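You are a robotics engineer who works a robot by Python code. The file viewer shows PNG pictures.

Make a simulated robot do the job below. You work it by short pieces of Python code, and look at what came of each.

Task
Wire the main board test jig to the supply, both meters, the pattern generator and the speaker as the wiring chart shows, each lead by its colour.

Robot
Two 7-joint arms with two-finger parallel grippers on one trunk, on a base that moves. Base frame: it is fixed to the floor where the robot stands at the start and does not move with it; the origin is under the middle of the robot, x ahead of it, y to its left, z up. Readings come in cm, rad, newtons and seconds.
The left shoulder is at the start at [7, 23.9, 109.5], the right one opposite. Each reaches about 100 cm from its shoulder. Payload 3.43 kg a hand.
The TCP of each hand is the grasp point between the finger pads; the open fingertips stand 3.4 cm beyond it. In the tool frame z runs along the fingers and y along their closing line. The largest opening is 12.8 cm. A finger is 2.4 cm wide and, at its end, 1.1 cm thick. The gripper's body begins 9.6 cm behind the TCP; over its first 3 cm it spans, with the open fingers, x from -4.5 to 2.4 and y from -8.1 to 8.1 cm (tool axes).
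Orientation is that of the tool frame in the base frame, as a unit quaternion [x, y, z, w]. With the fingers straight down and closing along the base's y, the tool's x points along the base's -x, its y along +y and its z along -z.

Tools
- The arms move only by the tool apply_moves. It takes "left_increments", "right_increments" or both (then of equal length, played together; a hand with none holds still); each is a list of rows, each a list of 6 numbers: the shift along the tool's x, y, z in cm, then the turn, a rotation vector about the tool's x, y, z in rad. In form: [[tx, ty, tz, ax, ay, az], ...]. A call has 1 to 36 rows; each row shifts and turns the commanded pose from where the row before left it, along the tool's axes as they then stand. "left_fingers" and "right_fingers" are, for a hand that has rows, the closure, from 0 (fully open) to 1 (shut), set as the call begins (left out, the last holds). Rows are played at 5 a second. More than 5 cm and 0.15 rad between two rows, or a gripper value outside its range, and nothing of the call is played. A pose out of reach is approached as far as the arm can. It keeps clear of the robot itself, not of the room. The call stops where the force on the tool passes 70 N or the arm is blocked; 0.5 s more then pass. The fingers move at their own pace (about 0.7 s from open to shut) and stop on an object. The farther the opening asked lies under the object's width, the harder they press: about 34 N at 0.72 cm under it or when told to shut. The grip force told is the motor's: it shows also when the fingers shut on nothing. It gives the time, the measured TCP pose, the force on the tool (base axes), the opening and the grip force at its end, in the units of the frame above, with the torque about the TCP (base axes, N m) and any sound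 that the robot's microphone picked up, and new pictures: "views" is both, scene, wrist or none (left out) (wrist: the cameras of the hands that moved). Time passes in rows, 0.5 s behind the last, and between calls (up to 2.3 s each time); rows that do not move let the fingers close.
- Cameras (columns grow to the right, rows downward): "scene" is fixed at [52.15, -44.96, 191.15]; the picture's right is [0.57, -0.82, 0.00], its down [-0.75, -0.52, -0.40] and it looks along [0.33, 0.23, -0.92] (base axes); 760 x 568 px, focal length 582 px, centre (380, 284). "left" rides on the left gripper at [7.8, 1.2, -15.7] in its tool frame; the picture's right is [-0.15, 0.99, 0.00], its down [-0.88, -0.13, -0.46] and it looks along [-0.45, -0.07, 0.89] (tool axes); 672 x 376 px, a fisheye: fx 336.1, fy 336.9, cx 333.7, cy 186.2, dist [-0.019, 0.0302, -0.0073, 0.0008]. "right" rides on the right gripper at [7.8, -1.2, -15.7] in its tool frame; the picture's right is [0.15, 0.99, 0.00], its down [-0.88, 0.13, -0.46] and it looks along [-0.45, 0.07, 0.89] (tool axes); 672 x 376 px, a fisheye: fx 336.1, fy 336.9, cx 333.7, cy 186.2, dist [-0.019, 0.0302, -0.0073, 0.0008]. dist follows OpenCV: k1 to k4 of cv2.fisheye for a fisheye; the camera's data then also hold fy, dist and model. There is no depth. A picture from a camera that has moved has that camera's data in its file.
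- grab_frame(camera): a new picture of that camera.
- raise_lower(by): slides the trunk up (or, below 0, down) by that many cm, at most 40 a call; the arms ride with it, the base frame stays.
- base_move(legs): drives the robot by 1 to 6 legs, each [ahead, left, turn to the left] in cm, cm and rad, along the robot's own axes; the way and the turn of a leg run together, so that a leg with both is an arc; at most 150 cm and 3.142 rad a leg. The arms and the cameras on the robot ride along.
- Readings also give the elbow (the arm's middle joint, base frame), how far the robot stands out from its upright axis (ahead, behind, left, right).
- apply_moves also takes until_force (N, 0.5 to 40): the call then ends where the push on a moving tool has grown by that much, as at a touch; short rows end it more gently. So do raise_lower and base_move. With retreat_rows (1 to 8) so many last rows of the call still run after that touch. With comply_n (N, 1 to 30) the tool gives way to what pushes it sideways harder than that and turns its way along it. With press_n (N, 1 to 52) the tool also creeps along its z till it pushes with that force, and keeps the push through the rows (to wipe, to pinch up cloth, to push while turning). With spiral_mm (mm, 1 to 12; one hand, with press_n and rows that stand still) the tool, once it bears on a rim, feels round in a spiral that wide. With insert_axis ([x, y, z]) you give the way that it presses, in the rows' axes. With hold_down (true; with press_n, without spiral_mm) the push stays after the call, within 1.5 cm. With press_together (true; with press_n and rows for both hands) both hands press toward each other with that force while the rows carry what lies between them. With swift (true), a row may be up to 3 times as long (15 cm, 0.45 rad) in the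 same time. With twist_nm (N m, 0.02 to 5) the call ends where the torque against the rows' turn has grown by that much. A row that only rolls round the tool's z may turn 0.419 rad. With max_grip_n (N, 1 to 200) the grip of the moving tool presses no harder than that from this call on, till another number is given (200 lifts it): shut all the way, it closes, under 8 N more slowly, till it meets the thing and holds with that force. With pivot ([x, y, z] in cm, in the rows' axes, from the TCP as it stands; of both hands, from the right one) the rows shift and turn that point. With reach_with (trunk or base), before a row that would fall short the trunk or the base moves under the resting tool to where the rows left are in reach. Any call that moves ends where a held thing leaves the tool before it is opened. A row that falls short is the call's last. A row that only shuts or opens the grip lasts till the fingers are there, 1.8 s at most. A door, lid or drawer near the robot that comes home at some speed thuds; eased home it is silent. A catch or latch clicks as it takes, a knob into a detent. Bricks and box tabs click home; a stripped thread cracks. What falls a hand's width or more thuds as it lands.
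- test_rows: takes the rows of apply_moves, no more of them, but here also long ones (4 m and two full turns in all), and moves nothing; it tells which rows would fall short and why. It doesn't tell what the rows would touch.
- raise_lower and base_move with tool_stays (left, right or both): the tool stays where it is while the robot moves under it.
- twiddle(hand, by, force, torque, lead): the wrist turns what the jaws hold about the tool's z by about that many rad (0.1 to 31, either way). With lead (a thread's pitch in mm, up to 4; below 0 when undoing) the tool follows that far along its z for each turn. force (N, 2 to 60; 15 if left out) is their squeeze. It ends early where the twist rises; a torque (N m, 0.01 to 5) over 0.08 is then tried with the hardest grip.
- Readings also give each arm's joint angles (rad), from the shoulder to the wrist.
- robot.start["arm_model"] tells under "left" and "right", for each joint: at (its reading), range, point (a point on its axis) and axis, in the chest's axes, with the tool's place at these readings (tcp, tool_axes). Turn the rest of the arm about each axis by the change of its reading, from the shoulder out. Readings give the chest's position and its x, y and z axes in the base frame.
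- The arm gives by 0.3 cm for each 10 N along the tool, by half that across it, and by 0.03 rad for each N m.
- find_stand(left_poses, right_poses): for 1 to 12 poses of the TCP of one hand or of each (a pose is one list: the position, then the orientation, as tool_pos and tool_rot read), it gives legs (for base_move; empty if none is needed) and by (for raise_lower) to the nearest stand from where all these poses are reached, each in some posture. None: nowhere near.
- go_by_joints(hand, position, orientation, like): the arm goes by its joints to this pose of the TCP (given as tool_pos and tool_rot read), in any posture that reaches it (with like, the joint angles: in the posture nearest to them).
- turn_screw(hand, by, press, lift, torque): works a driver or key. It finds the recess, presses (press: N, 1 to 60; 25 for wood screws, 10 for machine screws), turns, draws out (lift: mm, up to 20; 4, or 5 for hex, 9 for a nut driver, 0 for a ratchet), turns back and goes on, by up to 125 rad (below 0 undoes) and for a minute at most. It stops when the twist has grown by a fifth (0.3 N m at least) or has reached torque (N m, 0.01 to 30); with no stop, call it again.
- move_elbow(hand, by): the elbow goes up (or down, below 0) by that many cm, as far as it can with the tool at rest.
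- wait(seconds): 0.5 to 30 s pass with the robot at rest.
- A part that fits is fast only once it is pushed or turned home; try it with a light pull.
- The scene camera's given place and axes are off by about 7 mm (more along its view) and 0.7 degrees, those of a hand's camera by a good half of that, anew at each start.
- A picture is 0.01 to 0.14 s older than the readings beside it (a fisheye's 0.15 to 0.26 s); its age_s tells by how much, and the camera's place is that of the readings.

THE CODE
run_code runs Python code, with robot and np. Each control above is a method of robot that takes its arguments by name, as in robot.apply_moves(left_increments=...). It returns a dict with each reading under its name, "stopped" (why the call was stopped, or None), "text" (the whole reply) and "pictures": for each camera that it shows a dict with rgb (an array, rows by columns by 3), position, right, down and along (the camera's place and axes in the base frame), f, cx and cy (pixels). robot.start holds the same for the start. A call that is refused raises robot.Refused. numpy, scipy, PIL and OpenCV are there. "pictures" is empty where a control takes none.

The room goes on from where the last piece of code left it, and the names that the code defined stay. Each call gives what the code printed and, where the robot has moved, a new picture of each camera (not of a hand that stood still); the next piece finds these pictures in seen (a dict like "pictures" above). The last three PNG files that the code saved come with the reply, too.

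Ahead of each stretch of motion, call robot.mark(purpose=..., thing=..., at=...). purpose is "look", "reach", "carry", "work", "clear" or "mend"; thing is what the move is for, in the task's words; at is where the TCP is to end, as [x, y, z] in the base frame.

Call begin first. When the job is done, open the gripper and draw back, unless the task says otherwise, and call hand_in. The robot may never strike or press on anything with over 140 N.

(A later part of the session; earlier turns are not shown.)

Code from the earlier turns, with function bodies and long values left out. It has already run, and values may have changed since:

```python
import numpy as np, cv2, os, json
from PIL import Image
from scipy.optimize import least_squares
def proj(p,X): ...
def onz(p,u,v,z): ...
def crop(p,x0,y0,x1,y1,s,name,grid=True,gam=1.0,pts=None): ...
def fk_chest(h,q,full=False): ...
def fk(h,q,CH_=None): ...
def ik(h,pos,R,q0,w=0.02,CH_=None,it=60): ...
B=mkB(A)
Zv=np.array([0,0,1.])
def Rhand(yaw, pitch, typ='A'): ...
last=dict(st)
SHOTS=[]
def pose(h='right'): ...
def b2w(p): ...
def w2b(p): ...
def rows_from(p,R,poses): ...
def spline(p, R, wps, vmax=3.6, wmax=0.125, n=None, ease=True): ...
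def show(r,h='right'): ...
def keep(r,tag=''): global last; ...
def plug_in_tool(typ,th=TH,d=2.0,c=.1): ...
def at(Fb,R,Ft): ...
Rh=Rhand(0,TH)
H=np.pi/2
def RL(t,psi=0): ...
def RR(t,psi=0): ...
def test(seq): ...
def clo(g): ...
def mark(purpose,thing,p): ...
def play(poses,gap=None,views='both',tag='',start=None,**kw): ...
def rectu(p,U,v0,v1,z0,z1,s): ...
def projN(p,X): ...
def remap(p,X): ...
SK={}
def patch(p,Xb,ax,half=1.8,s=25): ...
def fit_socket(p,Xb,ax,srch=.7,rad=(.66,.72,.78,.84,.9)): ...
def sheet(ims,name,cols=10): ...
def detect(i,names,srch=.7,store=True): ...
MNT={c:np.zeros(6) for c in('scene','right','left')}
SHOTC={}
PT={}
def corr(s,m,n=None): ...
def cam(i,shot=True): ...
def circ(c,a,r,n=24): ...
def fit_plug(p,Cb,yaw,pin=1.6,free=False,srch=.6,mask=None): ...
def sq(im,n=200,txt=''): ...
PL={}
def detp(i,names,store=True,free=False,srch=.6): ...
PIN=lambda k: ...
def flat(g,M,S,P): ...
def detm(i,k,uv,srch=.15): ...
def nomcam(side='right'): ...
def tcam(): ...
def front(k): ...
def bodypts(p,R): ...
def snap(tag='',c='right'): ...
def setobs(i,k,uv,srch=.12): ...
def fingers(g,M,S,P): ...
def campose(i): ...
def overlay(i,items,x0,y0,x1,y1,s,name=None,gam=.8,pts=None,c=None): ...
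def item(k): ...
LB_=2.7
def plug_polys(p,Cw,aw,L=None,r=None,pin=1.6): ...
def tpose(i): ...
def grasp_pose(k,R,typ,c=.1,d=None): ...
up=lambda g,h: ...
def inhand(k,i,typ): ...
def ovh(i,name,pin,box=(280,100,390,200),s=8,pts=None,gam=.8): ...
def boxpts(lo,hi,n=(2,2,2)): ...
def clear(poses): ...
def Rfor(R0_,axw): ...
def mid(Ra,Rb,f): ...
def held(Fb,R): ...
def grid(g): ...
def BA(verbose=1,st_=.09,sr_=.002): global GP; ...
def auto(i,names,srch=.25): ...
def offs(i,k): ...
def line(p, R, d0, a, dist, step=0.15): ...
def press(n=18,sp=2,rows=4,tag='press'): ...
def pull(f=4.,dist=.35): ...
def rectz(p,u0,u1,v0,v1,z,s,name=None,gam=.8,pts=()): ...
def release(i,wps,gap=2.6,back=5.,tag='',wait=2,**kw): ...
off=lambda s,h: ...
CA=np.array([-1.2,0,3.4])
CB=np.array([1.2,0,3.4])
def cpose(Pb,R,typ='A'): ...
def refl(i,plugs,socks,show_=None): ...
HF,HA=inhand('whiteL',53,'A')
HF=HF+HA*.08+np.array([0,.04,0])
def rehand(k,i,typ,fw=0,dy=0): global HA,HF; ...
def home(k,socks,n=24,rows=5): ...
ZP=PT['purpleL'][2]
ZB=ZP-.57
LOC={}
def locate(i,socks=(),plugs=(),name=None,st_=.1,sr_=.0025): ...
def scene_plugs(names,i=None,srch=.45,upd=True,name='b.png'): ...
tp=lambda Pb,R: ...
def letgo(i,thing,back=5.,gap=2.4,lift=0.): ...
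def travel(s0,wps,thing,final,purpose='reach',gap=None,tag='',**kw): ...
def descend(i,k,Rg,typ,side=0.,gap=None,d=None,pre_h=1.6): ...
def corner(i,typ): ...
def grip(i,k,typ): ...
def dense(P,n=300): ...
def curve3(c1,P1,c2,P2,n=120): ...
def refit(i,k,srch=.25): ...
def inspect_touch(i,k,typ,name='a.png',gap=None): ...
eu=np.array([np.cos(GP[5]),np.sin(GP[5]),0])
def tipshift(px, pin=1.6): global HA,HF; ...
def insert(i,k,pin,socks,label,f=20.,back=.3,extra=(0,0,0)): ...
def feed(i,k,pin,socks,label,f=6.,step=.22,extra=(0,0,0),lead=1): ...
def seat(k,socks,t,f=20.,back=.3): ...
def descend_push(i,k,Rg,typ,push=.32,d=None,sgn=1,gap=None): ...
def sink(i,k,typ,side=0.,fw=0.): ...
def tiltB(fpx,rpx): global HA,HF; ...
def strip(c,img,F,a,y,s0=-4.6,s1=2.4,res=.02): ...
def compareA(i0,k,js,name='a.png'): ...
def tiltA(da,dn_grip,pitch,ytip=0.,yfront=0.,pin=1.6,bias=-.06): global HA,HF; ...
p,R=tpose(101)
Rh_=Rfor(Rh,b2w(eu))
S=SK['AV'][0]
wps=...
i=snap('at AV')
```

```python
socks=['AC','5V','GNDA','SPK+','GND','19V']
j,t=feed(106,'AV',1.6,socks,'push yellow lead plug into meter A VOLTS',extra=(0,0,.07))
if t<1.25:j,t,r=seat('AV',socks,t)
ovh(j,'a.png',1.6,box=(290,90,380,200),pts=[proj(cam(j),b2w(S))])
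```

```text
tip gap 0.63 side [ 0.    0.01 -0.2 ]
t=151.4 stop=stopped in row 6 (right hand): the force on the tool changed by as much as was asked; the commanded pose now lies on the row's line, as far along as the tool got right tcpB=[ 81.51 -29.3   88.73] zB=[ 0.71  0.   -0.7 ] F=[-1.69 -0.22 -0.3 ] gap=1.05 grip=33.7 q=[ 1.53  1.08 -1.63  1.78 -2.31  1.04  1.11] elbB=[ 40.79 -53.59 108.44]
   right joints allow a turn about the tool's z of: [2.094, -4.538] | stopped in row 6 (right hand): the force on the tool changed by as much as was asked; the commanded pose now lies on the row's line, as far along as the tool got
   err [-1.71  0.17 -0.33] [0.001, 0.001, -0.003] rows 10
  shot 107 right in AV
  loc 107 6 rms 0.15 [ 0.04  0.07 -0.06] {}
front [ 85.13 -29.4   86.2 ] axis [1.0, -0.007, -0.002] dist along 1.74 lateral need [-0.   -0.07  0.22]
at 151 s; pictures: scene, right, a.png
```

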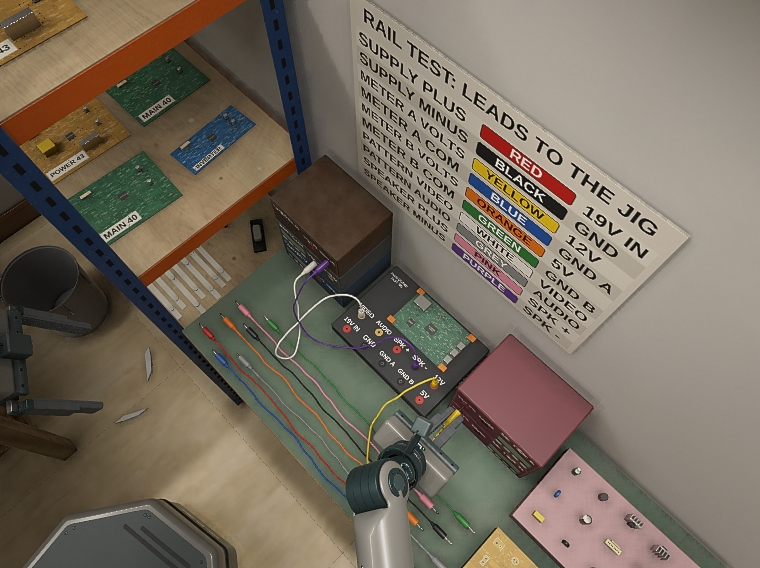

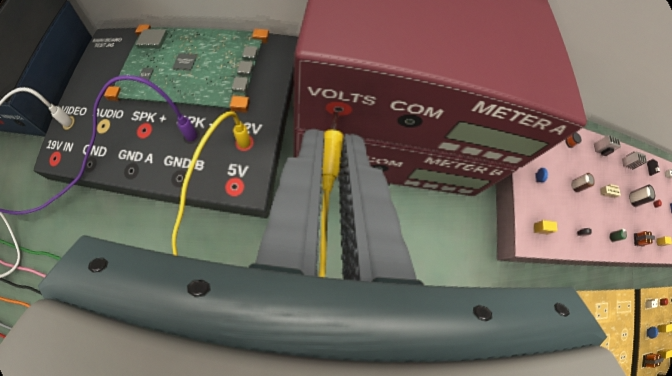

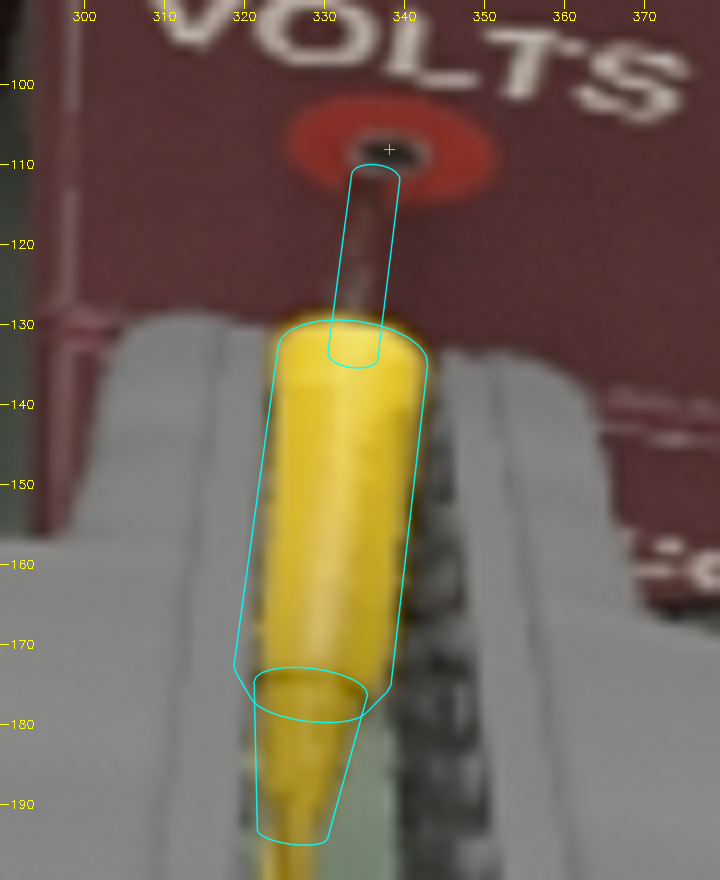

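```python
def feed(i,k,pin,socks,label,f=6.,step=.22,extra=(0,0,0),lead=1,backoff=0.):
    p,R=tpose(i);a=eu if SK[k][1]==0 else np.array([0,0,-1.]);S=SK[k][0]
    T=w2b(p+R@(HF+HA*pin));t=(S-T)@a;d=S-(T+a*t)+np.array(extra);print('tip gap',round(t,2),'side',d)
    x=max(t-.45,0.)-backoff;ds=[x]*lead
    while x<t+pin-.1:x+=step;ds.append(x)
    if label:mark('work',label,held(S,R)[0])
    r=play([(p+b2w(d+a*x),R) for x in ds],start=(p,R),until_force=f,tag='in '+k,views='none');j=snap('in '+k)
    locate(j,socks);d,t=offs(j,k);return j,t
def travel(s0,wps,thing,final,purpose='reach',gap=None,tag='',settle=2,**kw):
    ps=spline(*s0,wps,**kw);c=clear(ps);print('clear',c,len(ps));ps=ps+[ps[-1]]*settle
    assert all(v[0]>.8 for v in c.values()),c
    t=robot.test_rows(right_increments=rows_from(*s0,ps))['text'];assert 'every row is in reach' in t,t
    mark(purpose,thing,final);r=play(ps,start=s0,gap=gap,tag=tag,views='none');return snap(tag)
j,t=feed(107,'AV',1.6,socks,'push yellow lead plug into meter A VOLTS',backoff=.12,lead=2)
if t<1.25:j,t,r=seat('AV',socks,t)
ovh(j,'a.png',1.6,box=(290,90,380,200),pts=[proj(cam(j),b2w(S))])
```

```text
tip gap 0.14 side [-0.   -0.07  0.22]
t=153.8 stop=stopped in row 9 (right hand): the force on the tool changed by as much as was asked; the commanded pose now lies on the row's line, as far along as the tool got right tcpB=[ 82.41 -29.48  89.08] zB=[ 0.71  0.   -0.7 ] F=[-1.59  0.31  0.7 ] gap=1.05 grip=34.3 q=[ 1.54  1.07 -1.62  1.75 -2.29  1.03  1.09] elbB=[ 41.03 -53.53 108.61]
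   right joints allow a turn about the tool's z of: [2.094, -4.538] | stopped in row 9 (right hand): the force on the tool changed by as much as was asked; the commanded pose now lies on the row's line, as far along as the tool got
   err [-0.91 -0.01  0.07] [-0.001, -0.002, -0.001] rows 11
  shot 108 right in AV
  loc 108 6 rms 0.16 [ 0.06  0.04 -0.08] {}
front [ 86.14 -29.53  86.62] axis [1.0, -0.007, -0.0] dist along 0.73 lateral need [ 0.    0.05 -0.2 ]
t=156.5 stop=None right tcpB=[ 83.14 -29.43  88.87] zB=[ 0.71  0.   -0.7 ] F=[-0.   -2.14  0.7 ] gap=1.05 grip=34.1 q=[ 1.52  1.05 -1.61  1.73 -2.29  1.03  1.08] elbB=[ 41.63 -52.7  108.31]
   right joints allow a turn about the tool's z of: [2.094, -4.538] | a touch in row 9; it went on from row 15 | heard: snap
  shot 109 right home AV
  loc 109 6 rms 0.29 [ 0.08 -0.07 -0.06] {}
front [ 86.79 -29.53  86.41] axis [1.0, -0.012, -0.0] dist along 0.07 lateral need [0.   0.05 0.01]
at 157 s; pictures: scene, right, a.png
```

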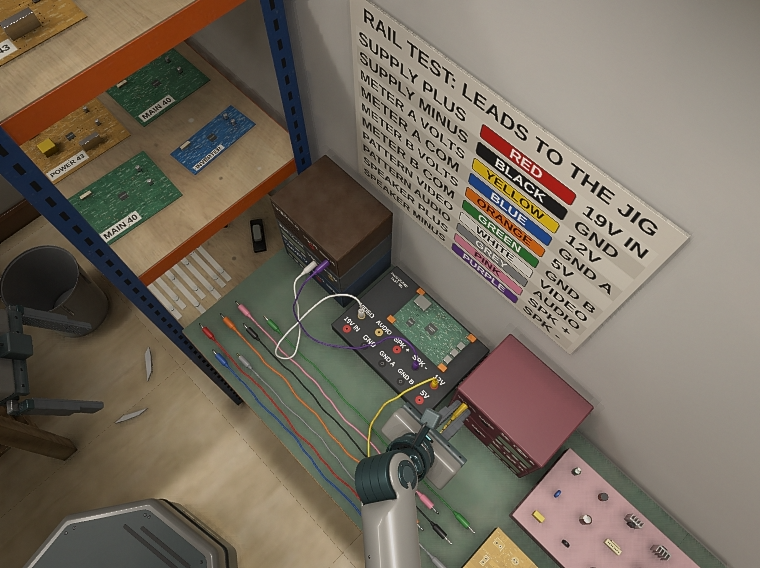

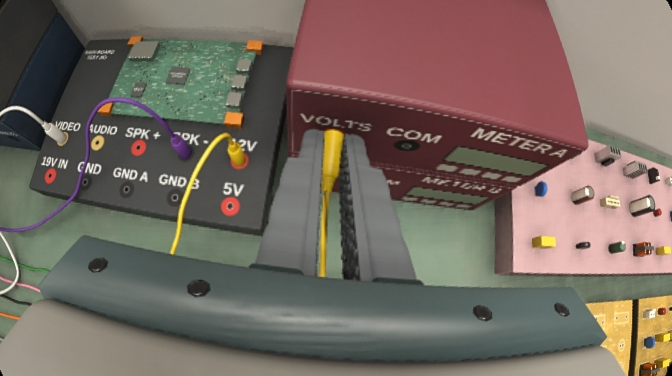

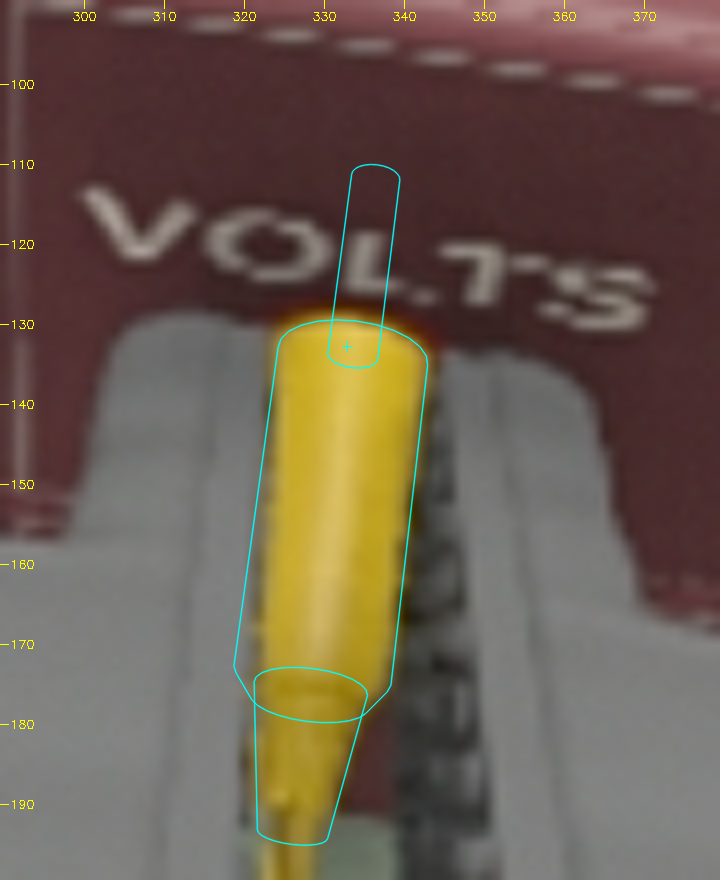

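```python
def solve(i,ob,spx=.35,st_=.1,sr_=.0025):
    X=np.array([o[1] for o in ob])@B.T;U=np.array([o[2] for o in ob]);sg=np.array([o[3] for o in ob])[:,None]*spx/.35
    f=lambda n:np.r_[((projN(corr(SHOTS[i],MNT['right'],n),X)-U)/sg).ravel(),n/[st_,st_,st_,sr_,sr_,sr_]]
    o=least_squares(f,np.zeros(6),x_scale=[1,1,1,.02,.02,.02]);return o.x,np.linalg.inv(o.jac.T@o.jac),o.fun[:-6].reshape(-1,2)*sg
for i in(105,107,108,109):
    out=[]
    for spx,st_,sr_ in((.35,.1,.0025),(.12,.1,.0025),(.12,.1,.001),(.12,10,1)):
        ob=[o for o in LOC[i] if o[0] in('AC','5V','GNDA','SPK+','19V')]
        n,Cv,e=solve(i,ob,spx,st_,sr_);sv=SHOTC[i];SHOTC[i]=n;p,R=tpose(i);SHOTC[i]=sv;out.append((w2b(p+R@HF),round(float(np.sqrt(Cv[2,2])),2)))
    p,R=campose(i);print(i,'cam',w2b(p+R@HF),'tool',w2b(SHOTS[i]['tp']+SHOTS[i]['tR']@HF),out)
```

```text
105 cam [ 84.62 -29.34  86.49] tool [ 84.78 -29.41  86.53] [(array([ 84.63, -29.48,  86.67]), 0.05), (array([ 84.64, -29.49,  86.69]), 0.03), (array([ 84.64, -29.49,  86.69]), 0.02), (array([ 84.67, -29.5 ,  86.66]), 0.05)]
107 cam [ 85.23 -29.36  86.17] tool [ 85.18 -29.33  86.15] [(array([ 85.13, -29.4 ,  86.2 ]), 0.05), (array([ 85.13, -29.41,  86.2 ]), 0.03), (array([ 85.12, -29.4 ,  86.21]), 0.02), (array([ 85.15, -29.42,  86.17]), 0.04)]
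108 cam [ 86.21 -29.48  86.56] tool [ 86.08 -29.51  86.5 ] [(array([ 86.14, -29.53,  86.61]), 0.05), (array([ 86.15, -29.54,  86.61]), 0.03), (array([ 86.14, -29.54,  86.62]), 0.02), (array([ 86.17, -29.55,  86.58]), 0.05)]
109 cam [ 86.76 -29.43  86.33] tool [ 86.81 -29.46  86.29] [(array([ 86.8 , -29.53,  86.41]), 0.05), (array([ 86.81, -29.53,  86.45]), 0.03), (array([ 86.81, -29.54,  86.42]), 0.02), (array([ 86.86, -29.54,  86.4 ]), 0.05)]
at 157 s; pictures: none, as the robot has not moved
```

```python
scene_plugs(['greenR','blackR','greenL'],name='c.png')
e=letgo(109,'yellow lead plug in meter A VOLTS',back=5.5)
k='greenR';Rg=RR('A');G=grasp_pose(k,Rg,'A',c=0);pre=(G[0]+b2w([0,.6,3.2]),Rg);R=e[1]
i=travel(e,[tp([76.5,-37,88],mid(R,Rg,.55)),pre],'green lead, right plug',G[0],tag='pre greenR',gap=2.1)
locate(i,['BC','AC'],['greenR','blackR'],'b.png');refit(i,k)
overlay(i,[item(k)],240,80,440,240,5,'a.png')
```

```text
greenR [ 73.5  -42.76  74.71] -1.573 moved [0.01 0.  ] 14.5
blackR [ 69.15 -41.    74.69] -1.577 moved [-0.01 -0.02] 22.2
greenL [73.78 11.16 74.71] 1.561 moved [0.01 0.02] 13.5
t=158.4 stop=None right tcpB=[ 79.36 -29.41  92.95] zB=[ 0.71  0.   -0.7 ] F=[ 0.47 -0.32  0.8 ] gap=2.45 grip=0.1 q=[ 1.57  1.12 -1.57  1.87 -2.26  1.13  1.1 ] elbB=[ 39.4  -54.96 109.46]
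   right joints allow a turn about the tool's z of: [2.094, -4.363]
   err [0.17 0.11 0.11] [0.002, 0.0, -0.001] rows 5
clear {} 15
t=162.7 stop=None right tcpB=[ 73.42 -39.81  80.39] zB=[ 0.01 -0.77 -0.64] F=[-0.24  1.28  0.4 ] gap=2.17 grip=0.0 q=[ 1.56  0.75 -1.93  1.4  -2.1   1.87  2.41] elbB=[ 49.01 -42.66 107.33]
   right joints allow a turn about the tool's z of: [0.698, -5.411]
   err [-0.06 -0.04 -0.05] [-0.004, 0.0, 0.007] rows 17
  shot 110 right pre greenR
  loc 110 3 rms 1.7 [-0.08  0.03 -0.18] {'blackR': [4.1, -0.5]}
greenR [ 73.46 -42.79  74.71] -1.559 [-0.02 -0.03] 17.2
at 163 s; pictures: scene, right, c.png, b.png, a.png
```

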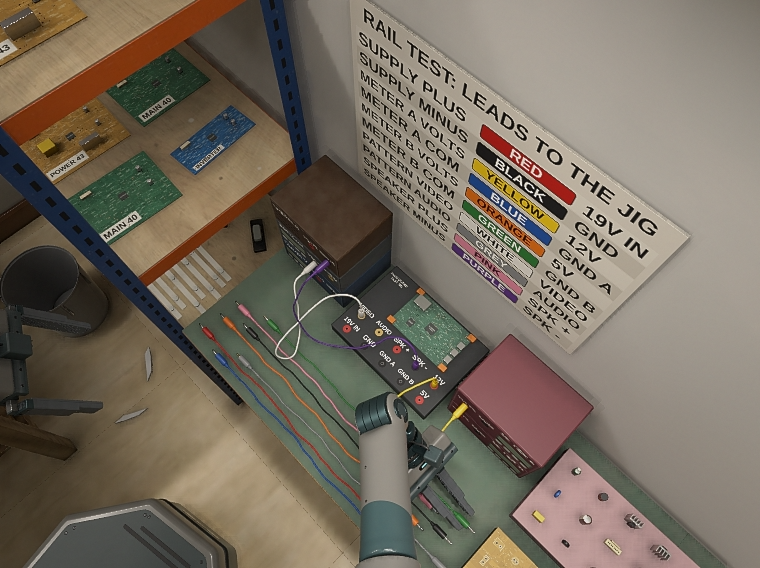

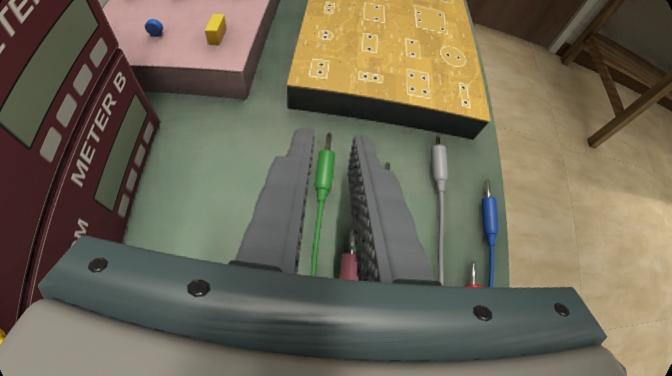

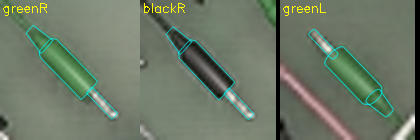

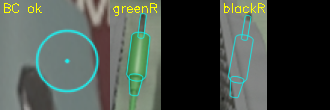

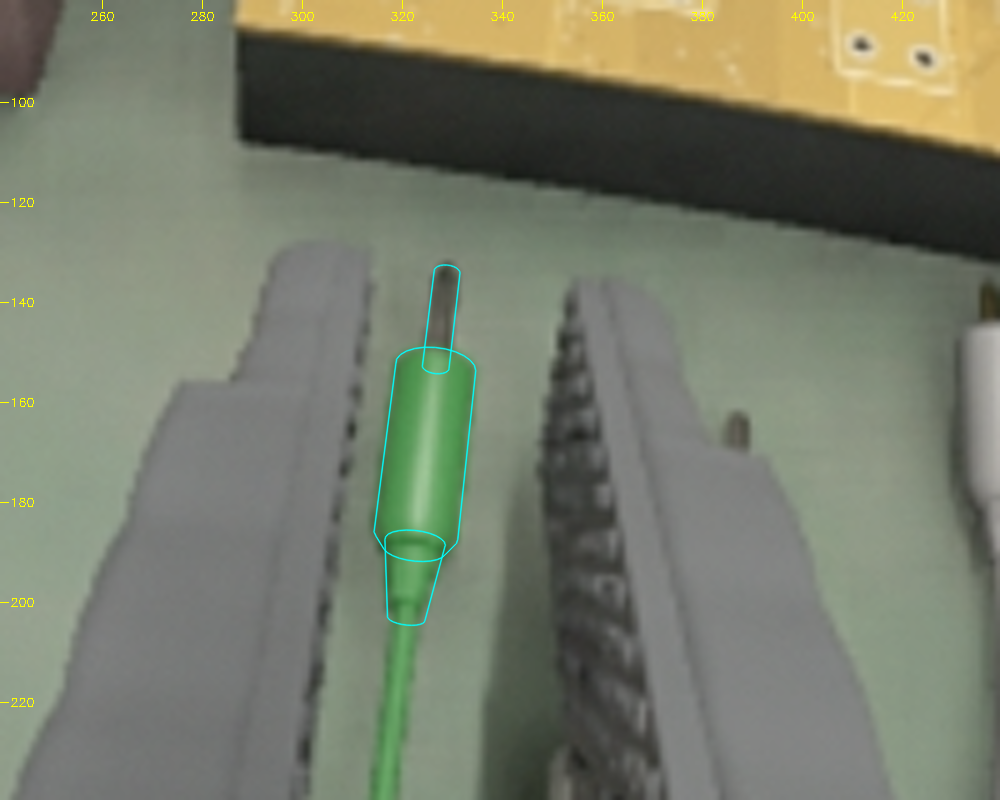

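```python
def selfmask(gap):
    m=np.zeros((376,672),np.uint8);cv2.fillPoly(m,[np.array([(0,376),(0,335),(30,275),(70,226),(200,256),(330,277),(470,284),(578,283),(612,345),(645,376)])],1)
    T=tcam()
    for s in(-1,1):
        for lo,hi in(([-1.25,0,-1.5],[1.35,1.15,3.4]),([-1.25,0,-9.6],[1.35,1.9,-1.])):
            X=boxpts(lo,hi);X[:,1]=s*(X[:,1]+gap/2);cv2.fillConvexPoly(m,cv2.convexHull(projN(T,X).astype(np.int32)),1)
    return cv2.dilate(m,np.ones((3,3),np.uint8))
def seen_ok(c,m,Xb,rad):
    X=b2w(Xb);uv=projN(c,np.array([X]+[X+s*rad*np.array(c[a]) for s in(-1,1) for a in('right','down')]))
    if uv.min()<2 or uv[:,0].max()>669 or uv[:,1].max()>373:return False
    return not m[uv[:,1].round().astype(int),uv[:,0].round().astype(int)].any()
DONE={'VIDEO','pV','SPK-','sp-','12V','AV'}
def locate(i,socks=(),plugs=(),name=None,st_=.1,sr_=.002,touch=None):
    ob=[];ims=[];SHOTC[i]=np.zeros(6);m=selfmask(last['right_finger_gap'])
    for k in socks:
        c=cam(i)
        if k in DONE or not seen_ok(c,m,SK[k][0],.6):continue
        uv,X,rad,q,im=fit_socket(c,*SK[k],srch=.25);ok=abs(rad-.805)<.03 and np.linalg.norm(X-SK[k][0])<.45 and q>6
        if ok:ob.append((k,SK[k][0],uv,.25))
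        ims.append(sq((255*(im/255.)**.7).astype(np.uint8),110,f'{k} {"ok" if ok else "NO"}'))
    for k in plugs:
        if not seen_ok(cam(i),m,PL[k][0],.55):continue
        try:C,y,z,q,im=fit_plug(cam(i),*PL[k],pin=PIN(k),srch=.2)
        except Exception as e:continue
        ob.append((k,PL[k][0],proj(cam(i),b2w(C)),.6));ims.append(sq(im,110,k))
    if name and ims:sheet(ims,name,12)
    if not ob:print('  nothing to locate by');return
    X=np.array([o[1] for o in ob])@B.T;U=np.array([o[2] for o in ob]);sg=np.array([o[3] for o in ob])[:,None]
    def f(n):
        c=corr(SHOTS[i],MNT['right'],n);ex=[]
        if touch:SHOTC[i]=n;p,R=tpose(i);ex=[((p+R@(CA if touch=='A' else CB))[2]-(ZB-.07))/.05]
        return np.r_[((projN(c,X)-U)/sg).ravel(),n/[st_,st_,st_,sr_,sr_,sr_],ex]
    o=least_squares(f,np.zeros(6),loss='cauchy',f_scale=2.,x_scale=[1,1,1,.02,.02,.02]);SHOTC[i]=o.x;e=o.fun[:2*len(ob)].reshape(-1,2)*sg;LOC[i]=ob
    print('  loc',i,len(ob),'rms',round(float(np.sqrt((e**2).mean())),2),o.x[:3],{b[0]:np.round(x,1).tolist() for b,x in zip(ob,e) if np.hypot(*x)>1})
PL['greenR']=[PT['greenR'].copy(),-H]
locate(110,[],['greenR','blueR']);PL['greyR'][0]=w2b(onz(cam(110),440,163,ZP));refit(110,'greyR',.3)
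i=descend(110,'greenR',Rg,'A',d=1.85)
locate(i,[],['greenR','blueR','greyR'],'b.png');refit(i,'greenR');h=inspect_touch(i,'greenR','A','c.png')
if h<.15:
    locate(i,[],['greenR','blueR','greyR'],touch='A');refit(i,'greenR');j=grip(i,'greenR','A');compareA(i,'greenR',[j])
```

```text
loc 110 2 rms 0.16 [-0.14  0.05  0.02] {}
greyR [ 64.96 -44.63  74.7 ] -1.557 [0.   0.02] 10.3
t=166.2 stop=stopped in row 10 (right hand): the force on the tool changed by as much as was asked; the commanded pose now lies on the row's line, as far along as the tool got right tcpB=[ 73.55 -40.42  77.03] zB=[-0.   -0.76 -0.65] F=[ 1.55 -0.11  1.3 ] gap=2.13 grip=0.1 q=[ 1.5   0.74 -1.93  1.35 -2.11  1.82  2.42] elbB=[ 49.04 -42.25 105.98]
   right joints allow a turn about the tool's z of: [0.698, -5.411] | stopped in row 10 (right hand): the force on the tool changed by as much as was asked; the commanded pose now lies on the row's line, as far along as the tool got
   err [0.06 0.01 0.19] [0.006, 0.001, -0.004] rows 10
  shot 111 right touch greenR
  loc 111 3 rms 0.26 [-0.05 -0.11  0.05] {}
greenR [ 73.5  -42.73  74.71] -1.578 [0.01 0.03] 16.9
corner [ 73.6  -42.17  74.11] above mat -0.03
d 1.92 side 0.1
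  loc 111 3 rms 0.19 [-0.05 -0.1   0.07] {}
greenR [ 73.49 -42.72  74.71] -1.576 [-0.    0.02] 16.9
t=167.1 stop=None right tcpB=[ 73.49 -40.4   77.14] zB=[ 0.   -0.76 -0.65] F=[1.64 1.53 1.7 ] gap=1.06 grip=33.9 q=[ 1.5   0.75 -1.93  1.35 -2.12  1.82  2.42] elbB=[ 49.24 -42.31 106.03]
   right joints allow a turn about the tool's z of: [0.698, -5.411]
   err [-0.11 -0.05 -0.06] [0.003, -0.002, 0.004] rows 3
  shot 112 right grip greenR
HF [0.51 0.   4.45] [ 0.65 -0.    0.76]
at 167 s; pictures: scene, right, b.png, c.png, a.png
```

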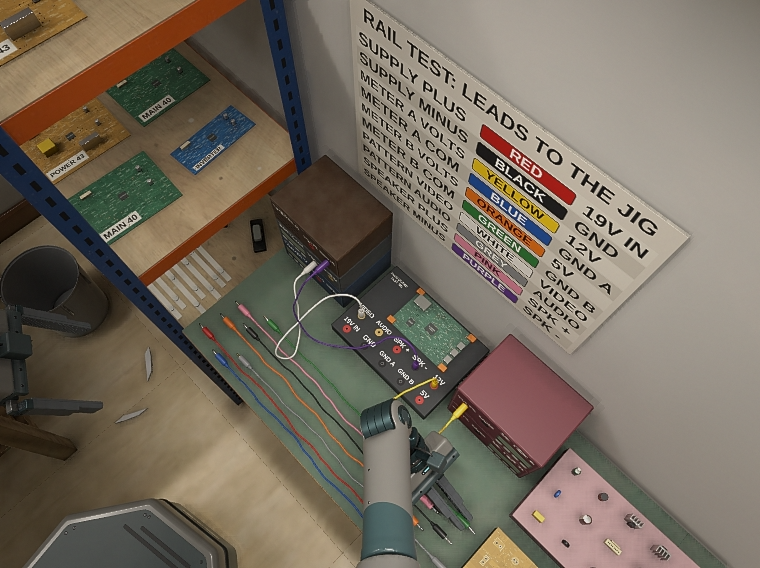

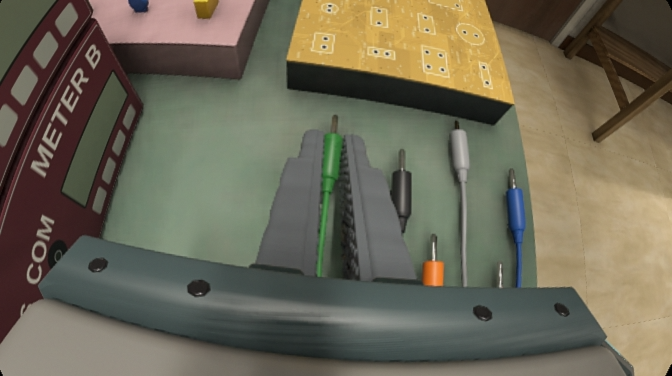

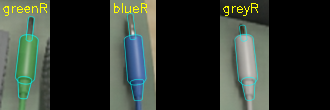

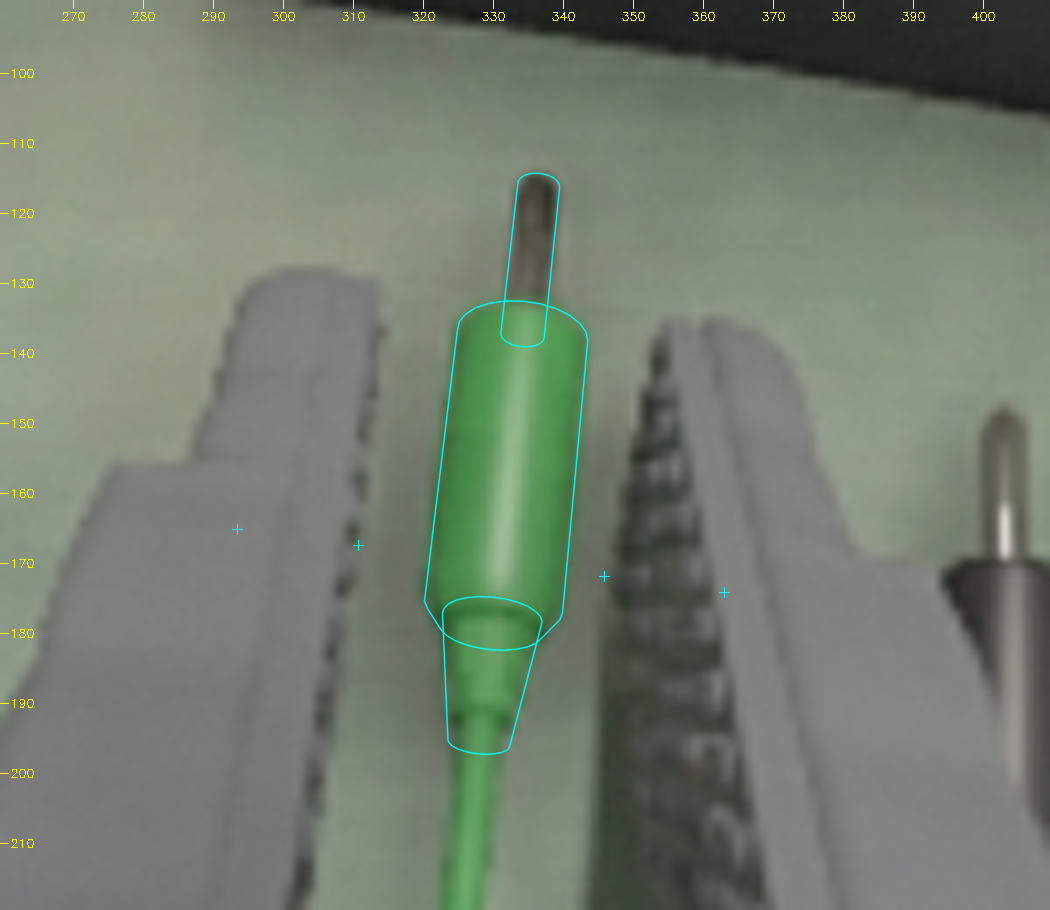

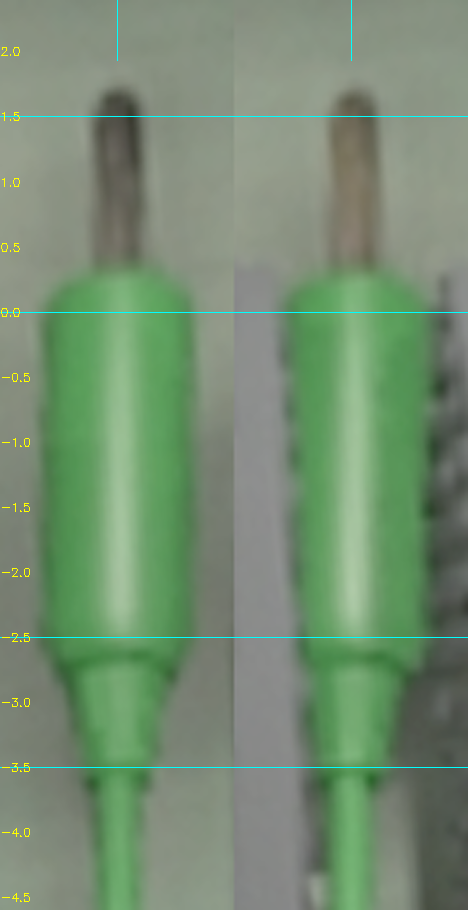

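```python
tiltA(0,0,0,.03,.02)
p,R=tpose(111);Rh_=Rfor(Rh,b2w(eu));S=SK['BC'][0];print(S)
wps=[(p+b2w([0,0,2.8]),R),held([78,-40.5,79.3],mid(R,Rh_,.55)),held(S-eu*4.5+[0,-.8,.3],mid(R,Rh_,.97)),held(S-eu*2.3,Rh_)]
i=travel((p,R),wps,'green lead plug to meter B COM',held(S,Rh_)[0],'carry',tag='at BC')
socks=['AC','BV','BC','5V','GNDB','GNDA','SPK+','GND','19V']
locate(i,socks,[],'b.png');offs(i,'BC')
ovh(i,'a.png',1.6,box=(290,80,380,200),pts=[proj(cam(i),b2w(S))])
```

```text
HF [0.46 0.02 4.49] [0.65 0.01 0.76]
[ 86.83 -34.12  77.94]
clear {} 16
t=171.3 stop=None right tcpB=[ 80.96 -34.35  80.01] zB=[ 0.76 -0.01 -0.65] F=[ 0.84 -0.15 -0.9 ] gap=1.06 grip=33.4 q=[ 1.68  1.1  -2.11  1.76 -2.61  0.74  1.48] elbB=[ 39.79 -54.45 110.43]
   right joints allow a turn about the tool's z of: [1.92, -4.712]
   err [ 0.15 -0.27 -0.48] [-0.002, 0.003, -0.004] rows 18
  shot 113 right at BC
  loc 113 6 rms 0.06 [-0.08  0.02 -0.15] {}
front [ 84.54 -34.38  77.59] axis [1.0, -0.012, 0.001] dist along 2.29 lateral need [0.   0.28 0.34]
at 171 s; pictures: scene, right, b.png, a.png
```

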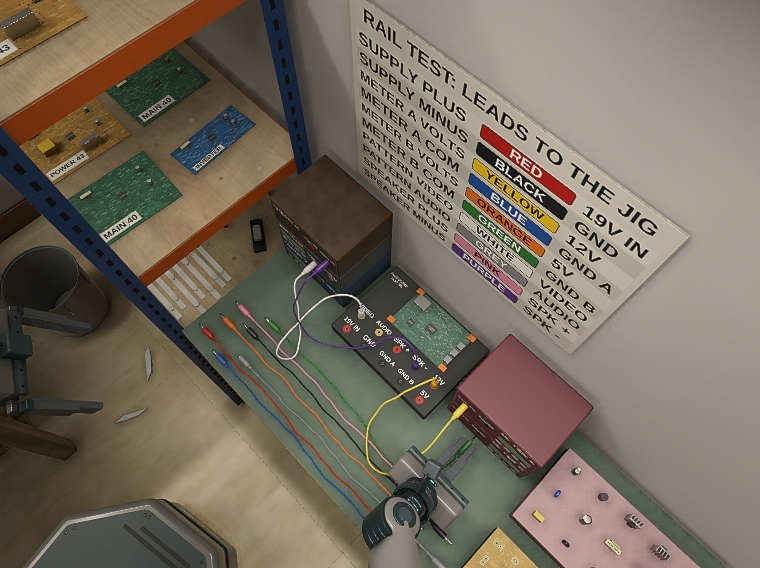

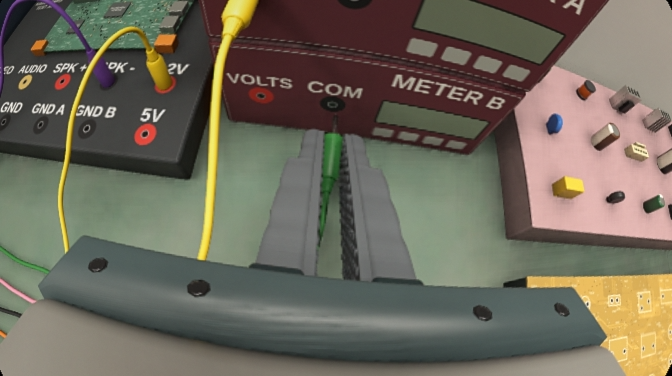

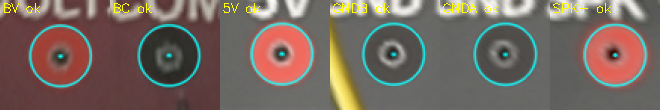

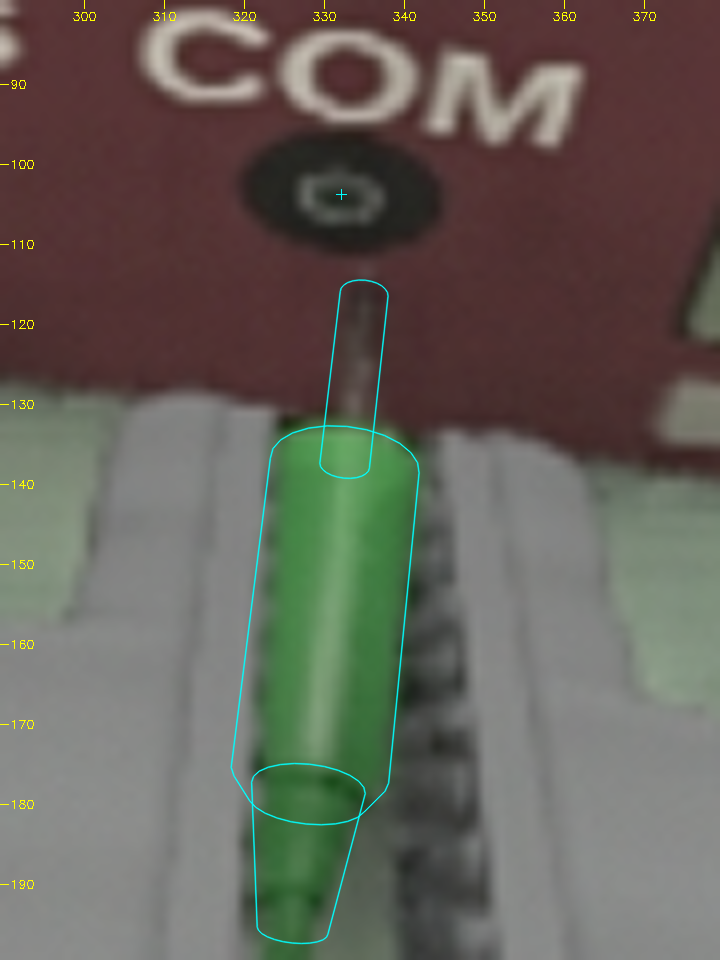

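```python
def tipoff(i,k,pin):
    p,R=tpose(i);a=eu if SK[k][1]==0 else np.array([0,0,-1.]);S=SK[k][0];T=w2b(p+R@(HF+HA*pin));t=(S-T)@a;return S-(T+a*t),t,a
def plug_in(i,k,pin,socks,label,name='a.png'):
    d,t,a=tipoff(i,k,pin);print('tip gap',round(t,2),'side',d);p,R=tpose(i);mark('work',label,held(SK[k][0],R)[0]);est=d*.75
    if np.linalg.norm(d)>.17:
        m=b2w(est+a*max(t-.4,0));play([(p+m,R)]*2,start=(p,R),views='none');i=snap('aim '+k);locate(i,socks)
        d2,t,a=tipoff(i,k,pin);print('tip gap',round(t,2),'side',d2);est=.6*d2+.4*(d-est)*.5;d=d2
    j,t=feed(i,k,pin,socks,None,extra=est-d)
    ok=False
    if t<pin-.2:
        j,t,r=seat(k,socks,t);ok='snap' in r['text'] and t<.25
    if ok:DONE.add(k)
    print('SEATED' if ok else 'NOT SEATED');ovh(j,name,pin,box=(290,90,380,200),s=6,pts=[proj(cam(j),b2w(SK[k][0]))]);return j
j=plug_in(113,'BC',1.6,[s for s in socks if s!='BC'],'push green lead plug into meter B COM')
```

```text
tip gap 0.69 side [0.   0.28 0.34]
t=171.9 stop=None right tcpB=[ 81.22 -34.02  80.39] zB=[ 0.76 -0.01 -0.65] F=[-0.22  0.06 -0.4 ] gap=1.06 grip=33.8 q=[ 1.68  1.09 -2.1   1.75 -2.6   0.75  1.47] elbB=[ 39.93 -54.29 110.31]
   right joints allow a turn about the tool's z of: [1.92, -4.712]
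   err [ 0.12  0.1  -0.  ] [0.001, 0.004, -0.0] rows 2
  shot 114 right aim BC
  loc 114 5 rms 0.07 [0.02 0.08 0.  ] {}
tip gap 0.51 side [0.   0.04 0.12]
tip gap 0.51 side [0.   0.04 0.09]
t=174.4 stop=stopped in row 10 (right hand): the force on the tool changed by as much as was asked; the commanded pose now lies on the row's line, as far along as the tool got right tcpB=[ 82.64 -33.96  80.32] zB=[ 0.76 -0.01 -0.65] F=[-0.93 -0.99 -1.8 ] gap=1.06 grip=33.9 q=[ 1.67  1.07 -2.09  1.7  -2.56  0.73  1.44] elbB=[ 40.68 -53.76 110.4 ]
   right joints allow a turn about the tool's z of: [2.967, -4.712] | stopped in row 10 (right hand): the force on the tool changed by as much as was asked; the commanded pose now lies on the row's line, as far along as the tool got
   err [-0.4   0.11 -0.14] [-0.0, 0.001, -0.001] rows 10
  shot 115 right in BC
  loc 115 6 rms 0.08 [-0.05 -0.08 -0.07] {}
front [ 86.29 -34.06  77.96] axis [1.0, -0.012, -0.003] dist along 0.54 lateral need [-0.   -0.05 -0.02]
t=177.1 stop=None right tcpB=[ 83.2  -34.1   80.28] zB=[ 0.76 -0.   -0.65] F=[ 0.58 -2.54 -5.7 ] gap=1.06 grip=34.0 q=[ 1.66  1.07 -2.08  1.68 -2.55  0.72  1.42] elbB=[ 40.55 -53.5  110.04]
   right joints allow a turn about the tool's z of: [2.967, -4.712] | a touch in row 8; it went on from row 14 | heard: snap
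  shot 116 right home BC
  loc 116 6 rms 0.15 [-0.02 -0.13 -0.08] {}
front [ 86.85 -34.08  77.97] axis [1.0, -0.009, -0.004] dist along -0.02 lateral need [-0.   -0.04 -0.03]
SEATED
at 177 s; pictures: scene, right, a.png
```

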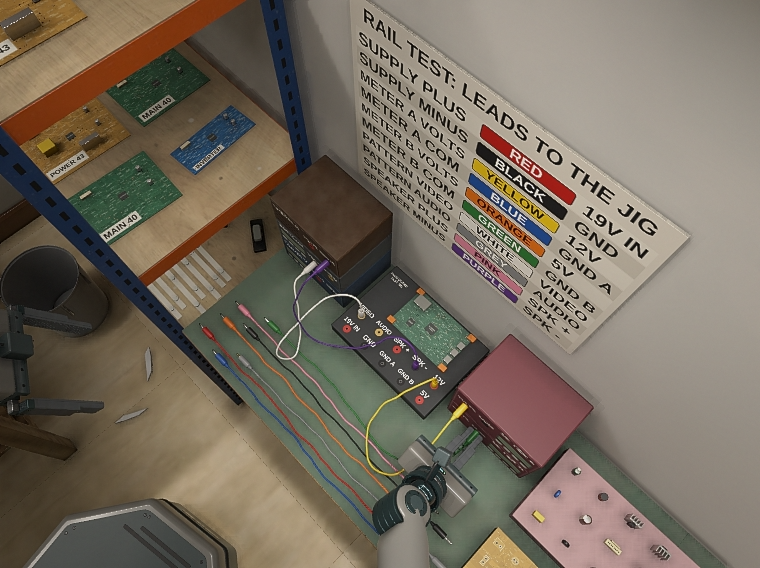

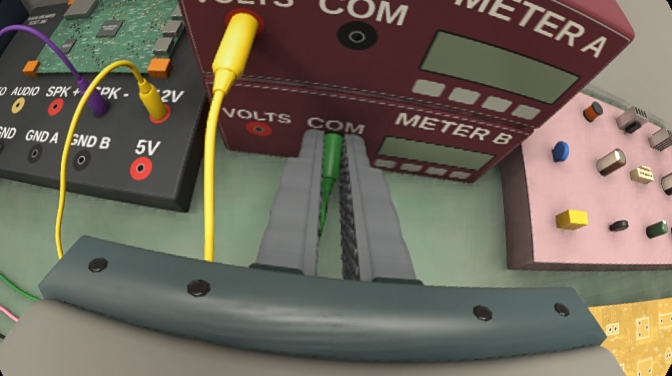

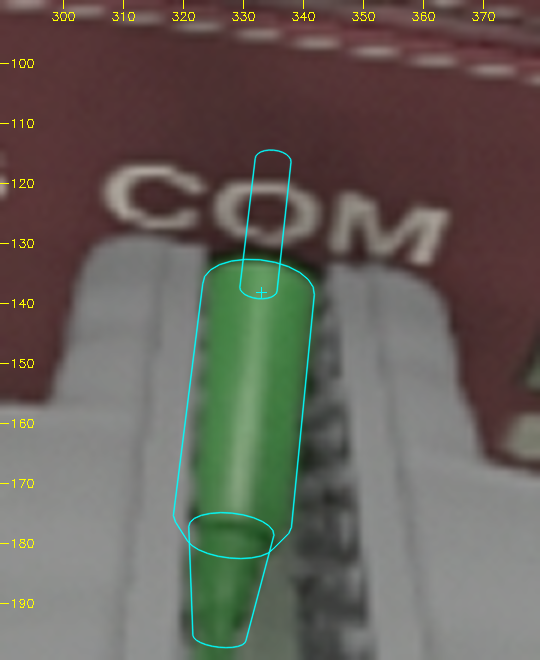

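```python
scene_plugs(['greenL','pinkL','blackL'],name='c.png')
e=letgo(116,'green lead plug in meter B COM',back=6)
k='greenL';Rg=RL('B');G=grasp_pose(k,Rg,'B',c=0);pre=(G[0]+b2w([.2,-.3,3.0]),Rg);R=e[1]
i=travel(e,[tp([75,-33,89],mid(R,Rg,.08)),tp([70,-12,92],mid(R,Rg,.6)),tp([72,10,86],Rg),pre],'green lead, left plug',G[0],tag='pre greenL',gap=1.9)
locate(i,['pA','su+','su-','19V','GND'],['greenL','pinkL','blackL','orangeL','redL','blueL'],'b.png');refit(i,k)
rectz(cam(i),68,79,2,20,ZB+.3,50,'a.png')
```

```text
greenL [73.78 11.16 74.71] 1.561 moved [0.01 0.02] 13.5
pinkL [71.66 18.01 74.71] 1.57 moved [ 0.01 -0.06] 19.0
blackL [69.56 12.91 74.7 ] 1.577 moved [-0.03  0.03] 19.4
t=179.4 stop=None right tcpB=[ 78.12 -33.83  84.41] zB=[ 0.76 -0.   -0.65] F=[-0.33  0.14  0.  ] gap=2.43 grip=0.1 q=[ 1.73  1.18 -2.04  1.89 -2.53  0.85  1.39] elbB=[ 37.12 -56.31 111.1 ]
   right joints allow a turn about the tool's z of: [1.745, -4.712]
   err [-0.45  0.2  -0.02] [-0.002, -0.001, 0.001] rows 5
clear {} 23
t=184.4 stop=None right tcpB=[73.86  8.51 80.3 ] zB=[ 0.    0.77 -0.64] F=[ 0.41 -0.53  0.2 ] gap=1.93 grip=0.0 q=[ 1.41  0.56 -1.66  1.32 -0.94  0.72  2.13] elbB=[ 51.74 -34.78 103.22]
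   right joints allow a turn about the tool's z of: [1.745, -5.236]
   err [-0.12  0.05  0.06] [0.006, -0.007, 0.002] rows 25
  shot 117 right pre greenL
  loc 117 7 rms 0.78 [-0.03  0.04 -0.12] {'greenL': [-1.5, 2.2]}
greenL [73.71 10.84 74.71] 1.587 [-0.06 -0.3 ] 14.1
at 184 s; pictures: scene, right, c.png, b.png, a.png
```

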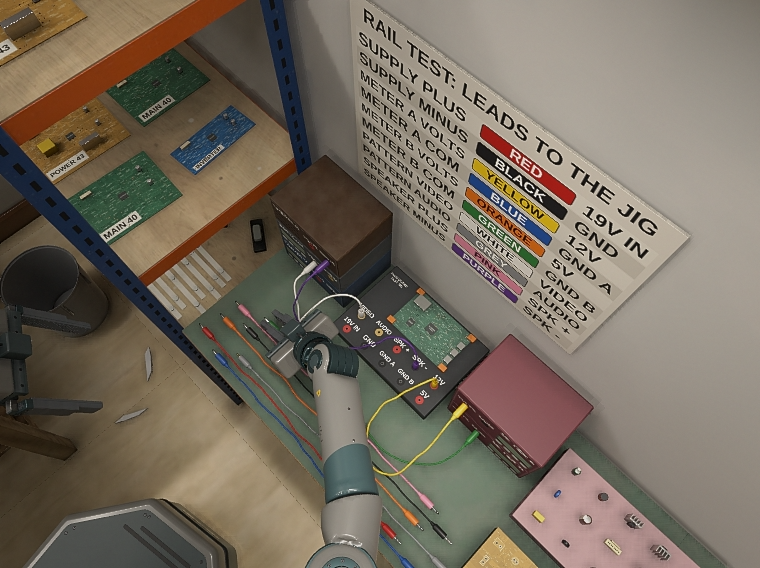

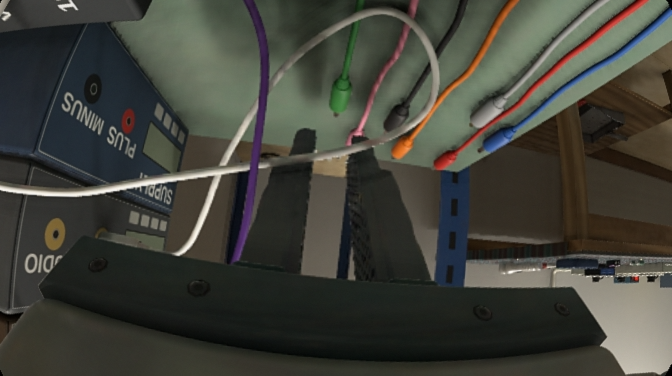

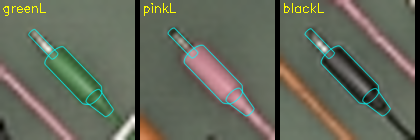

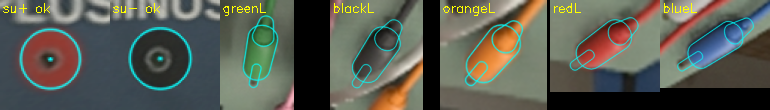

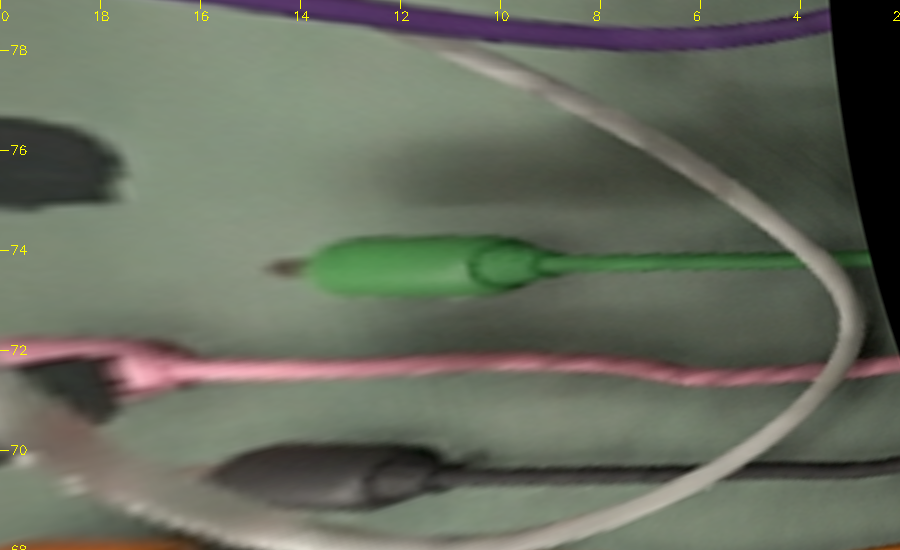

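```python
locate(117,['su+','su-'],['blackL','orangeL','redL','blueL']);refit(117,'greenL')
PL['greenL'][0][1]=(PL['greenL'][0][1]+11.16)/2
i=descend(117,'greenL',Rg,'B',side=.09,gap=1.6,d=1.85)
locate(i,['su+','su-'],['blackL','orangeL','redL','blueL'],'b.png');refit(i,'greenL',.3);h=inspect_touch(i,'greenL','B')
isc=snap('scene','scene');crop(SHOTS[isc],245,290,315,350,10,'c.png',pts=[proj(cam(isc),b2w(PL['greenL'][0]+[0,s,0])) for s in(0,1.35,2.95)])
```

```text
loc 117 6 rms 0.33 [-0.01  0.04 -0.13] {}
greenL [73.7  10.82 74.71] 1.587 [-0.01 -0.01] 14.1
t=187.0 stop=stopped in row 7 (right hand): the force on the tool changed by as much as was asked; the commanded pose now lies on the row's line, as far along as the tool got right tcpB=[73.69  8.71 77.25] zB=[-0.    0.76 -0.65] F=[-0.37 -1.29  1.1 ] gap=1.63 grip=0.3 q=[ 1.36  0.54 -1.66  1.28 -0.94  0.72  2.1 ] elbB=[ 52.02 -34.13 101.09]
   right joints allow a turn about the tool's z of: [1.745, -5.236] | stopped in row 7 (right hand): the force on the tool changed by as much as was asked; the commanded pose now lies on the row's line, as far along as the tool got
   err [-0.11  0.05  0.41] [-0.005, 0.001, 0.002] rows 10
  shot 118 right touch greenL
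  loc 118 4 rms 0.23 [ 0.01 -0.01 -0.09] {}
greenL [73.71 10.83 74.71] 1.583 [ 0.01 -0.16] 13.5
corner [73.7  10.53 74.29] above mat 0.15
d 1.66 side 0.02
  shot 119 scene scene
at 187 s; pictures: scene, right, b.png, a.png, c.png
```

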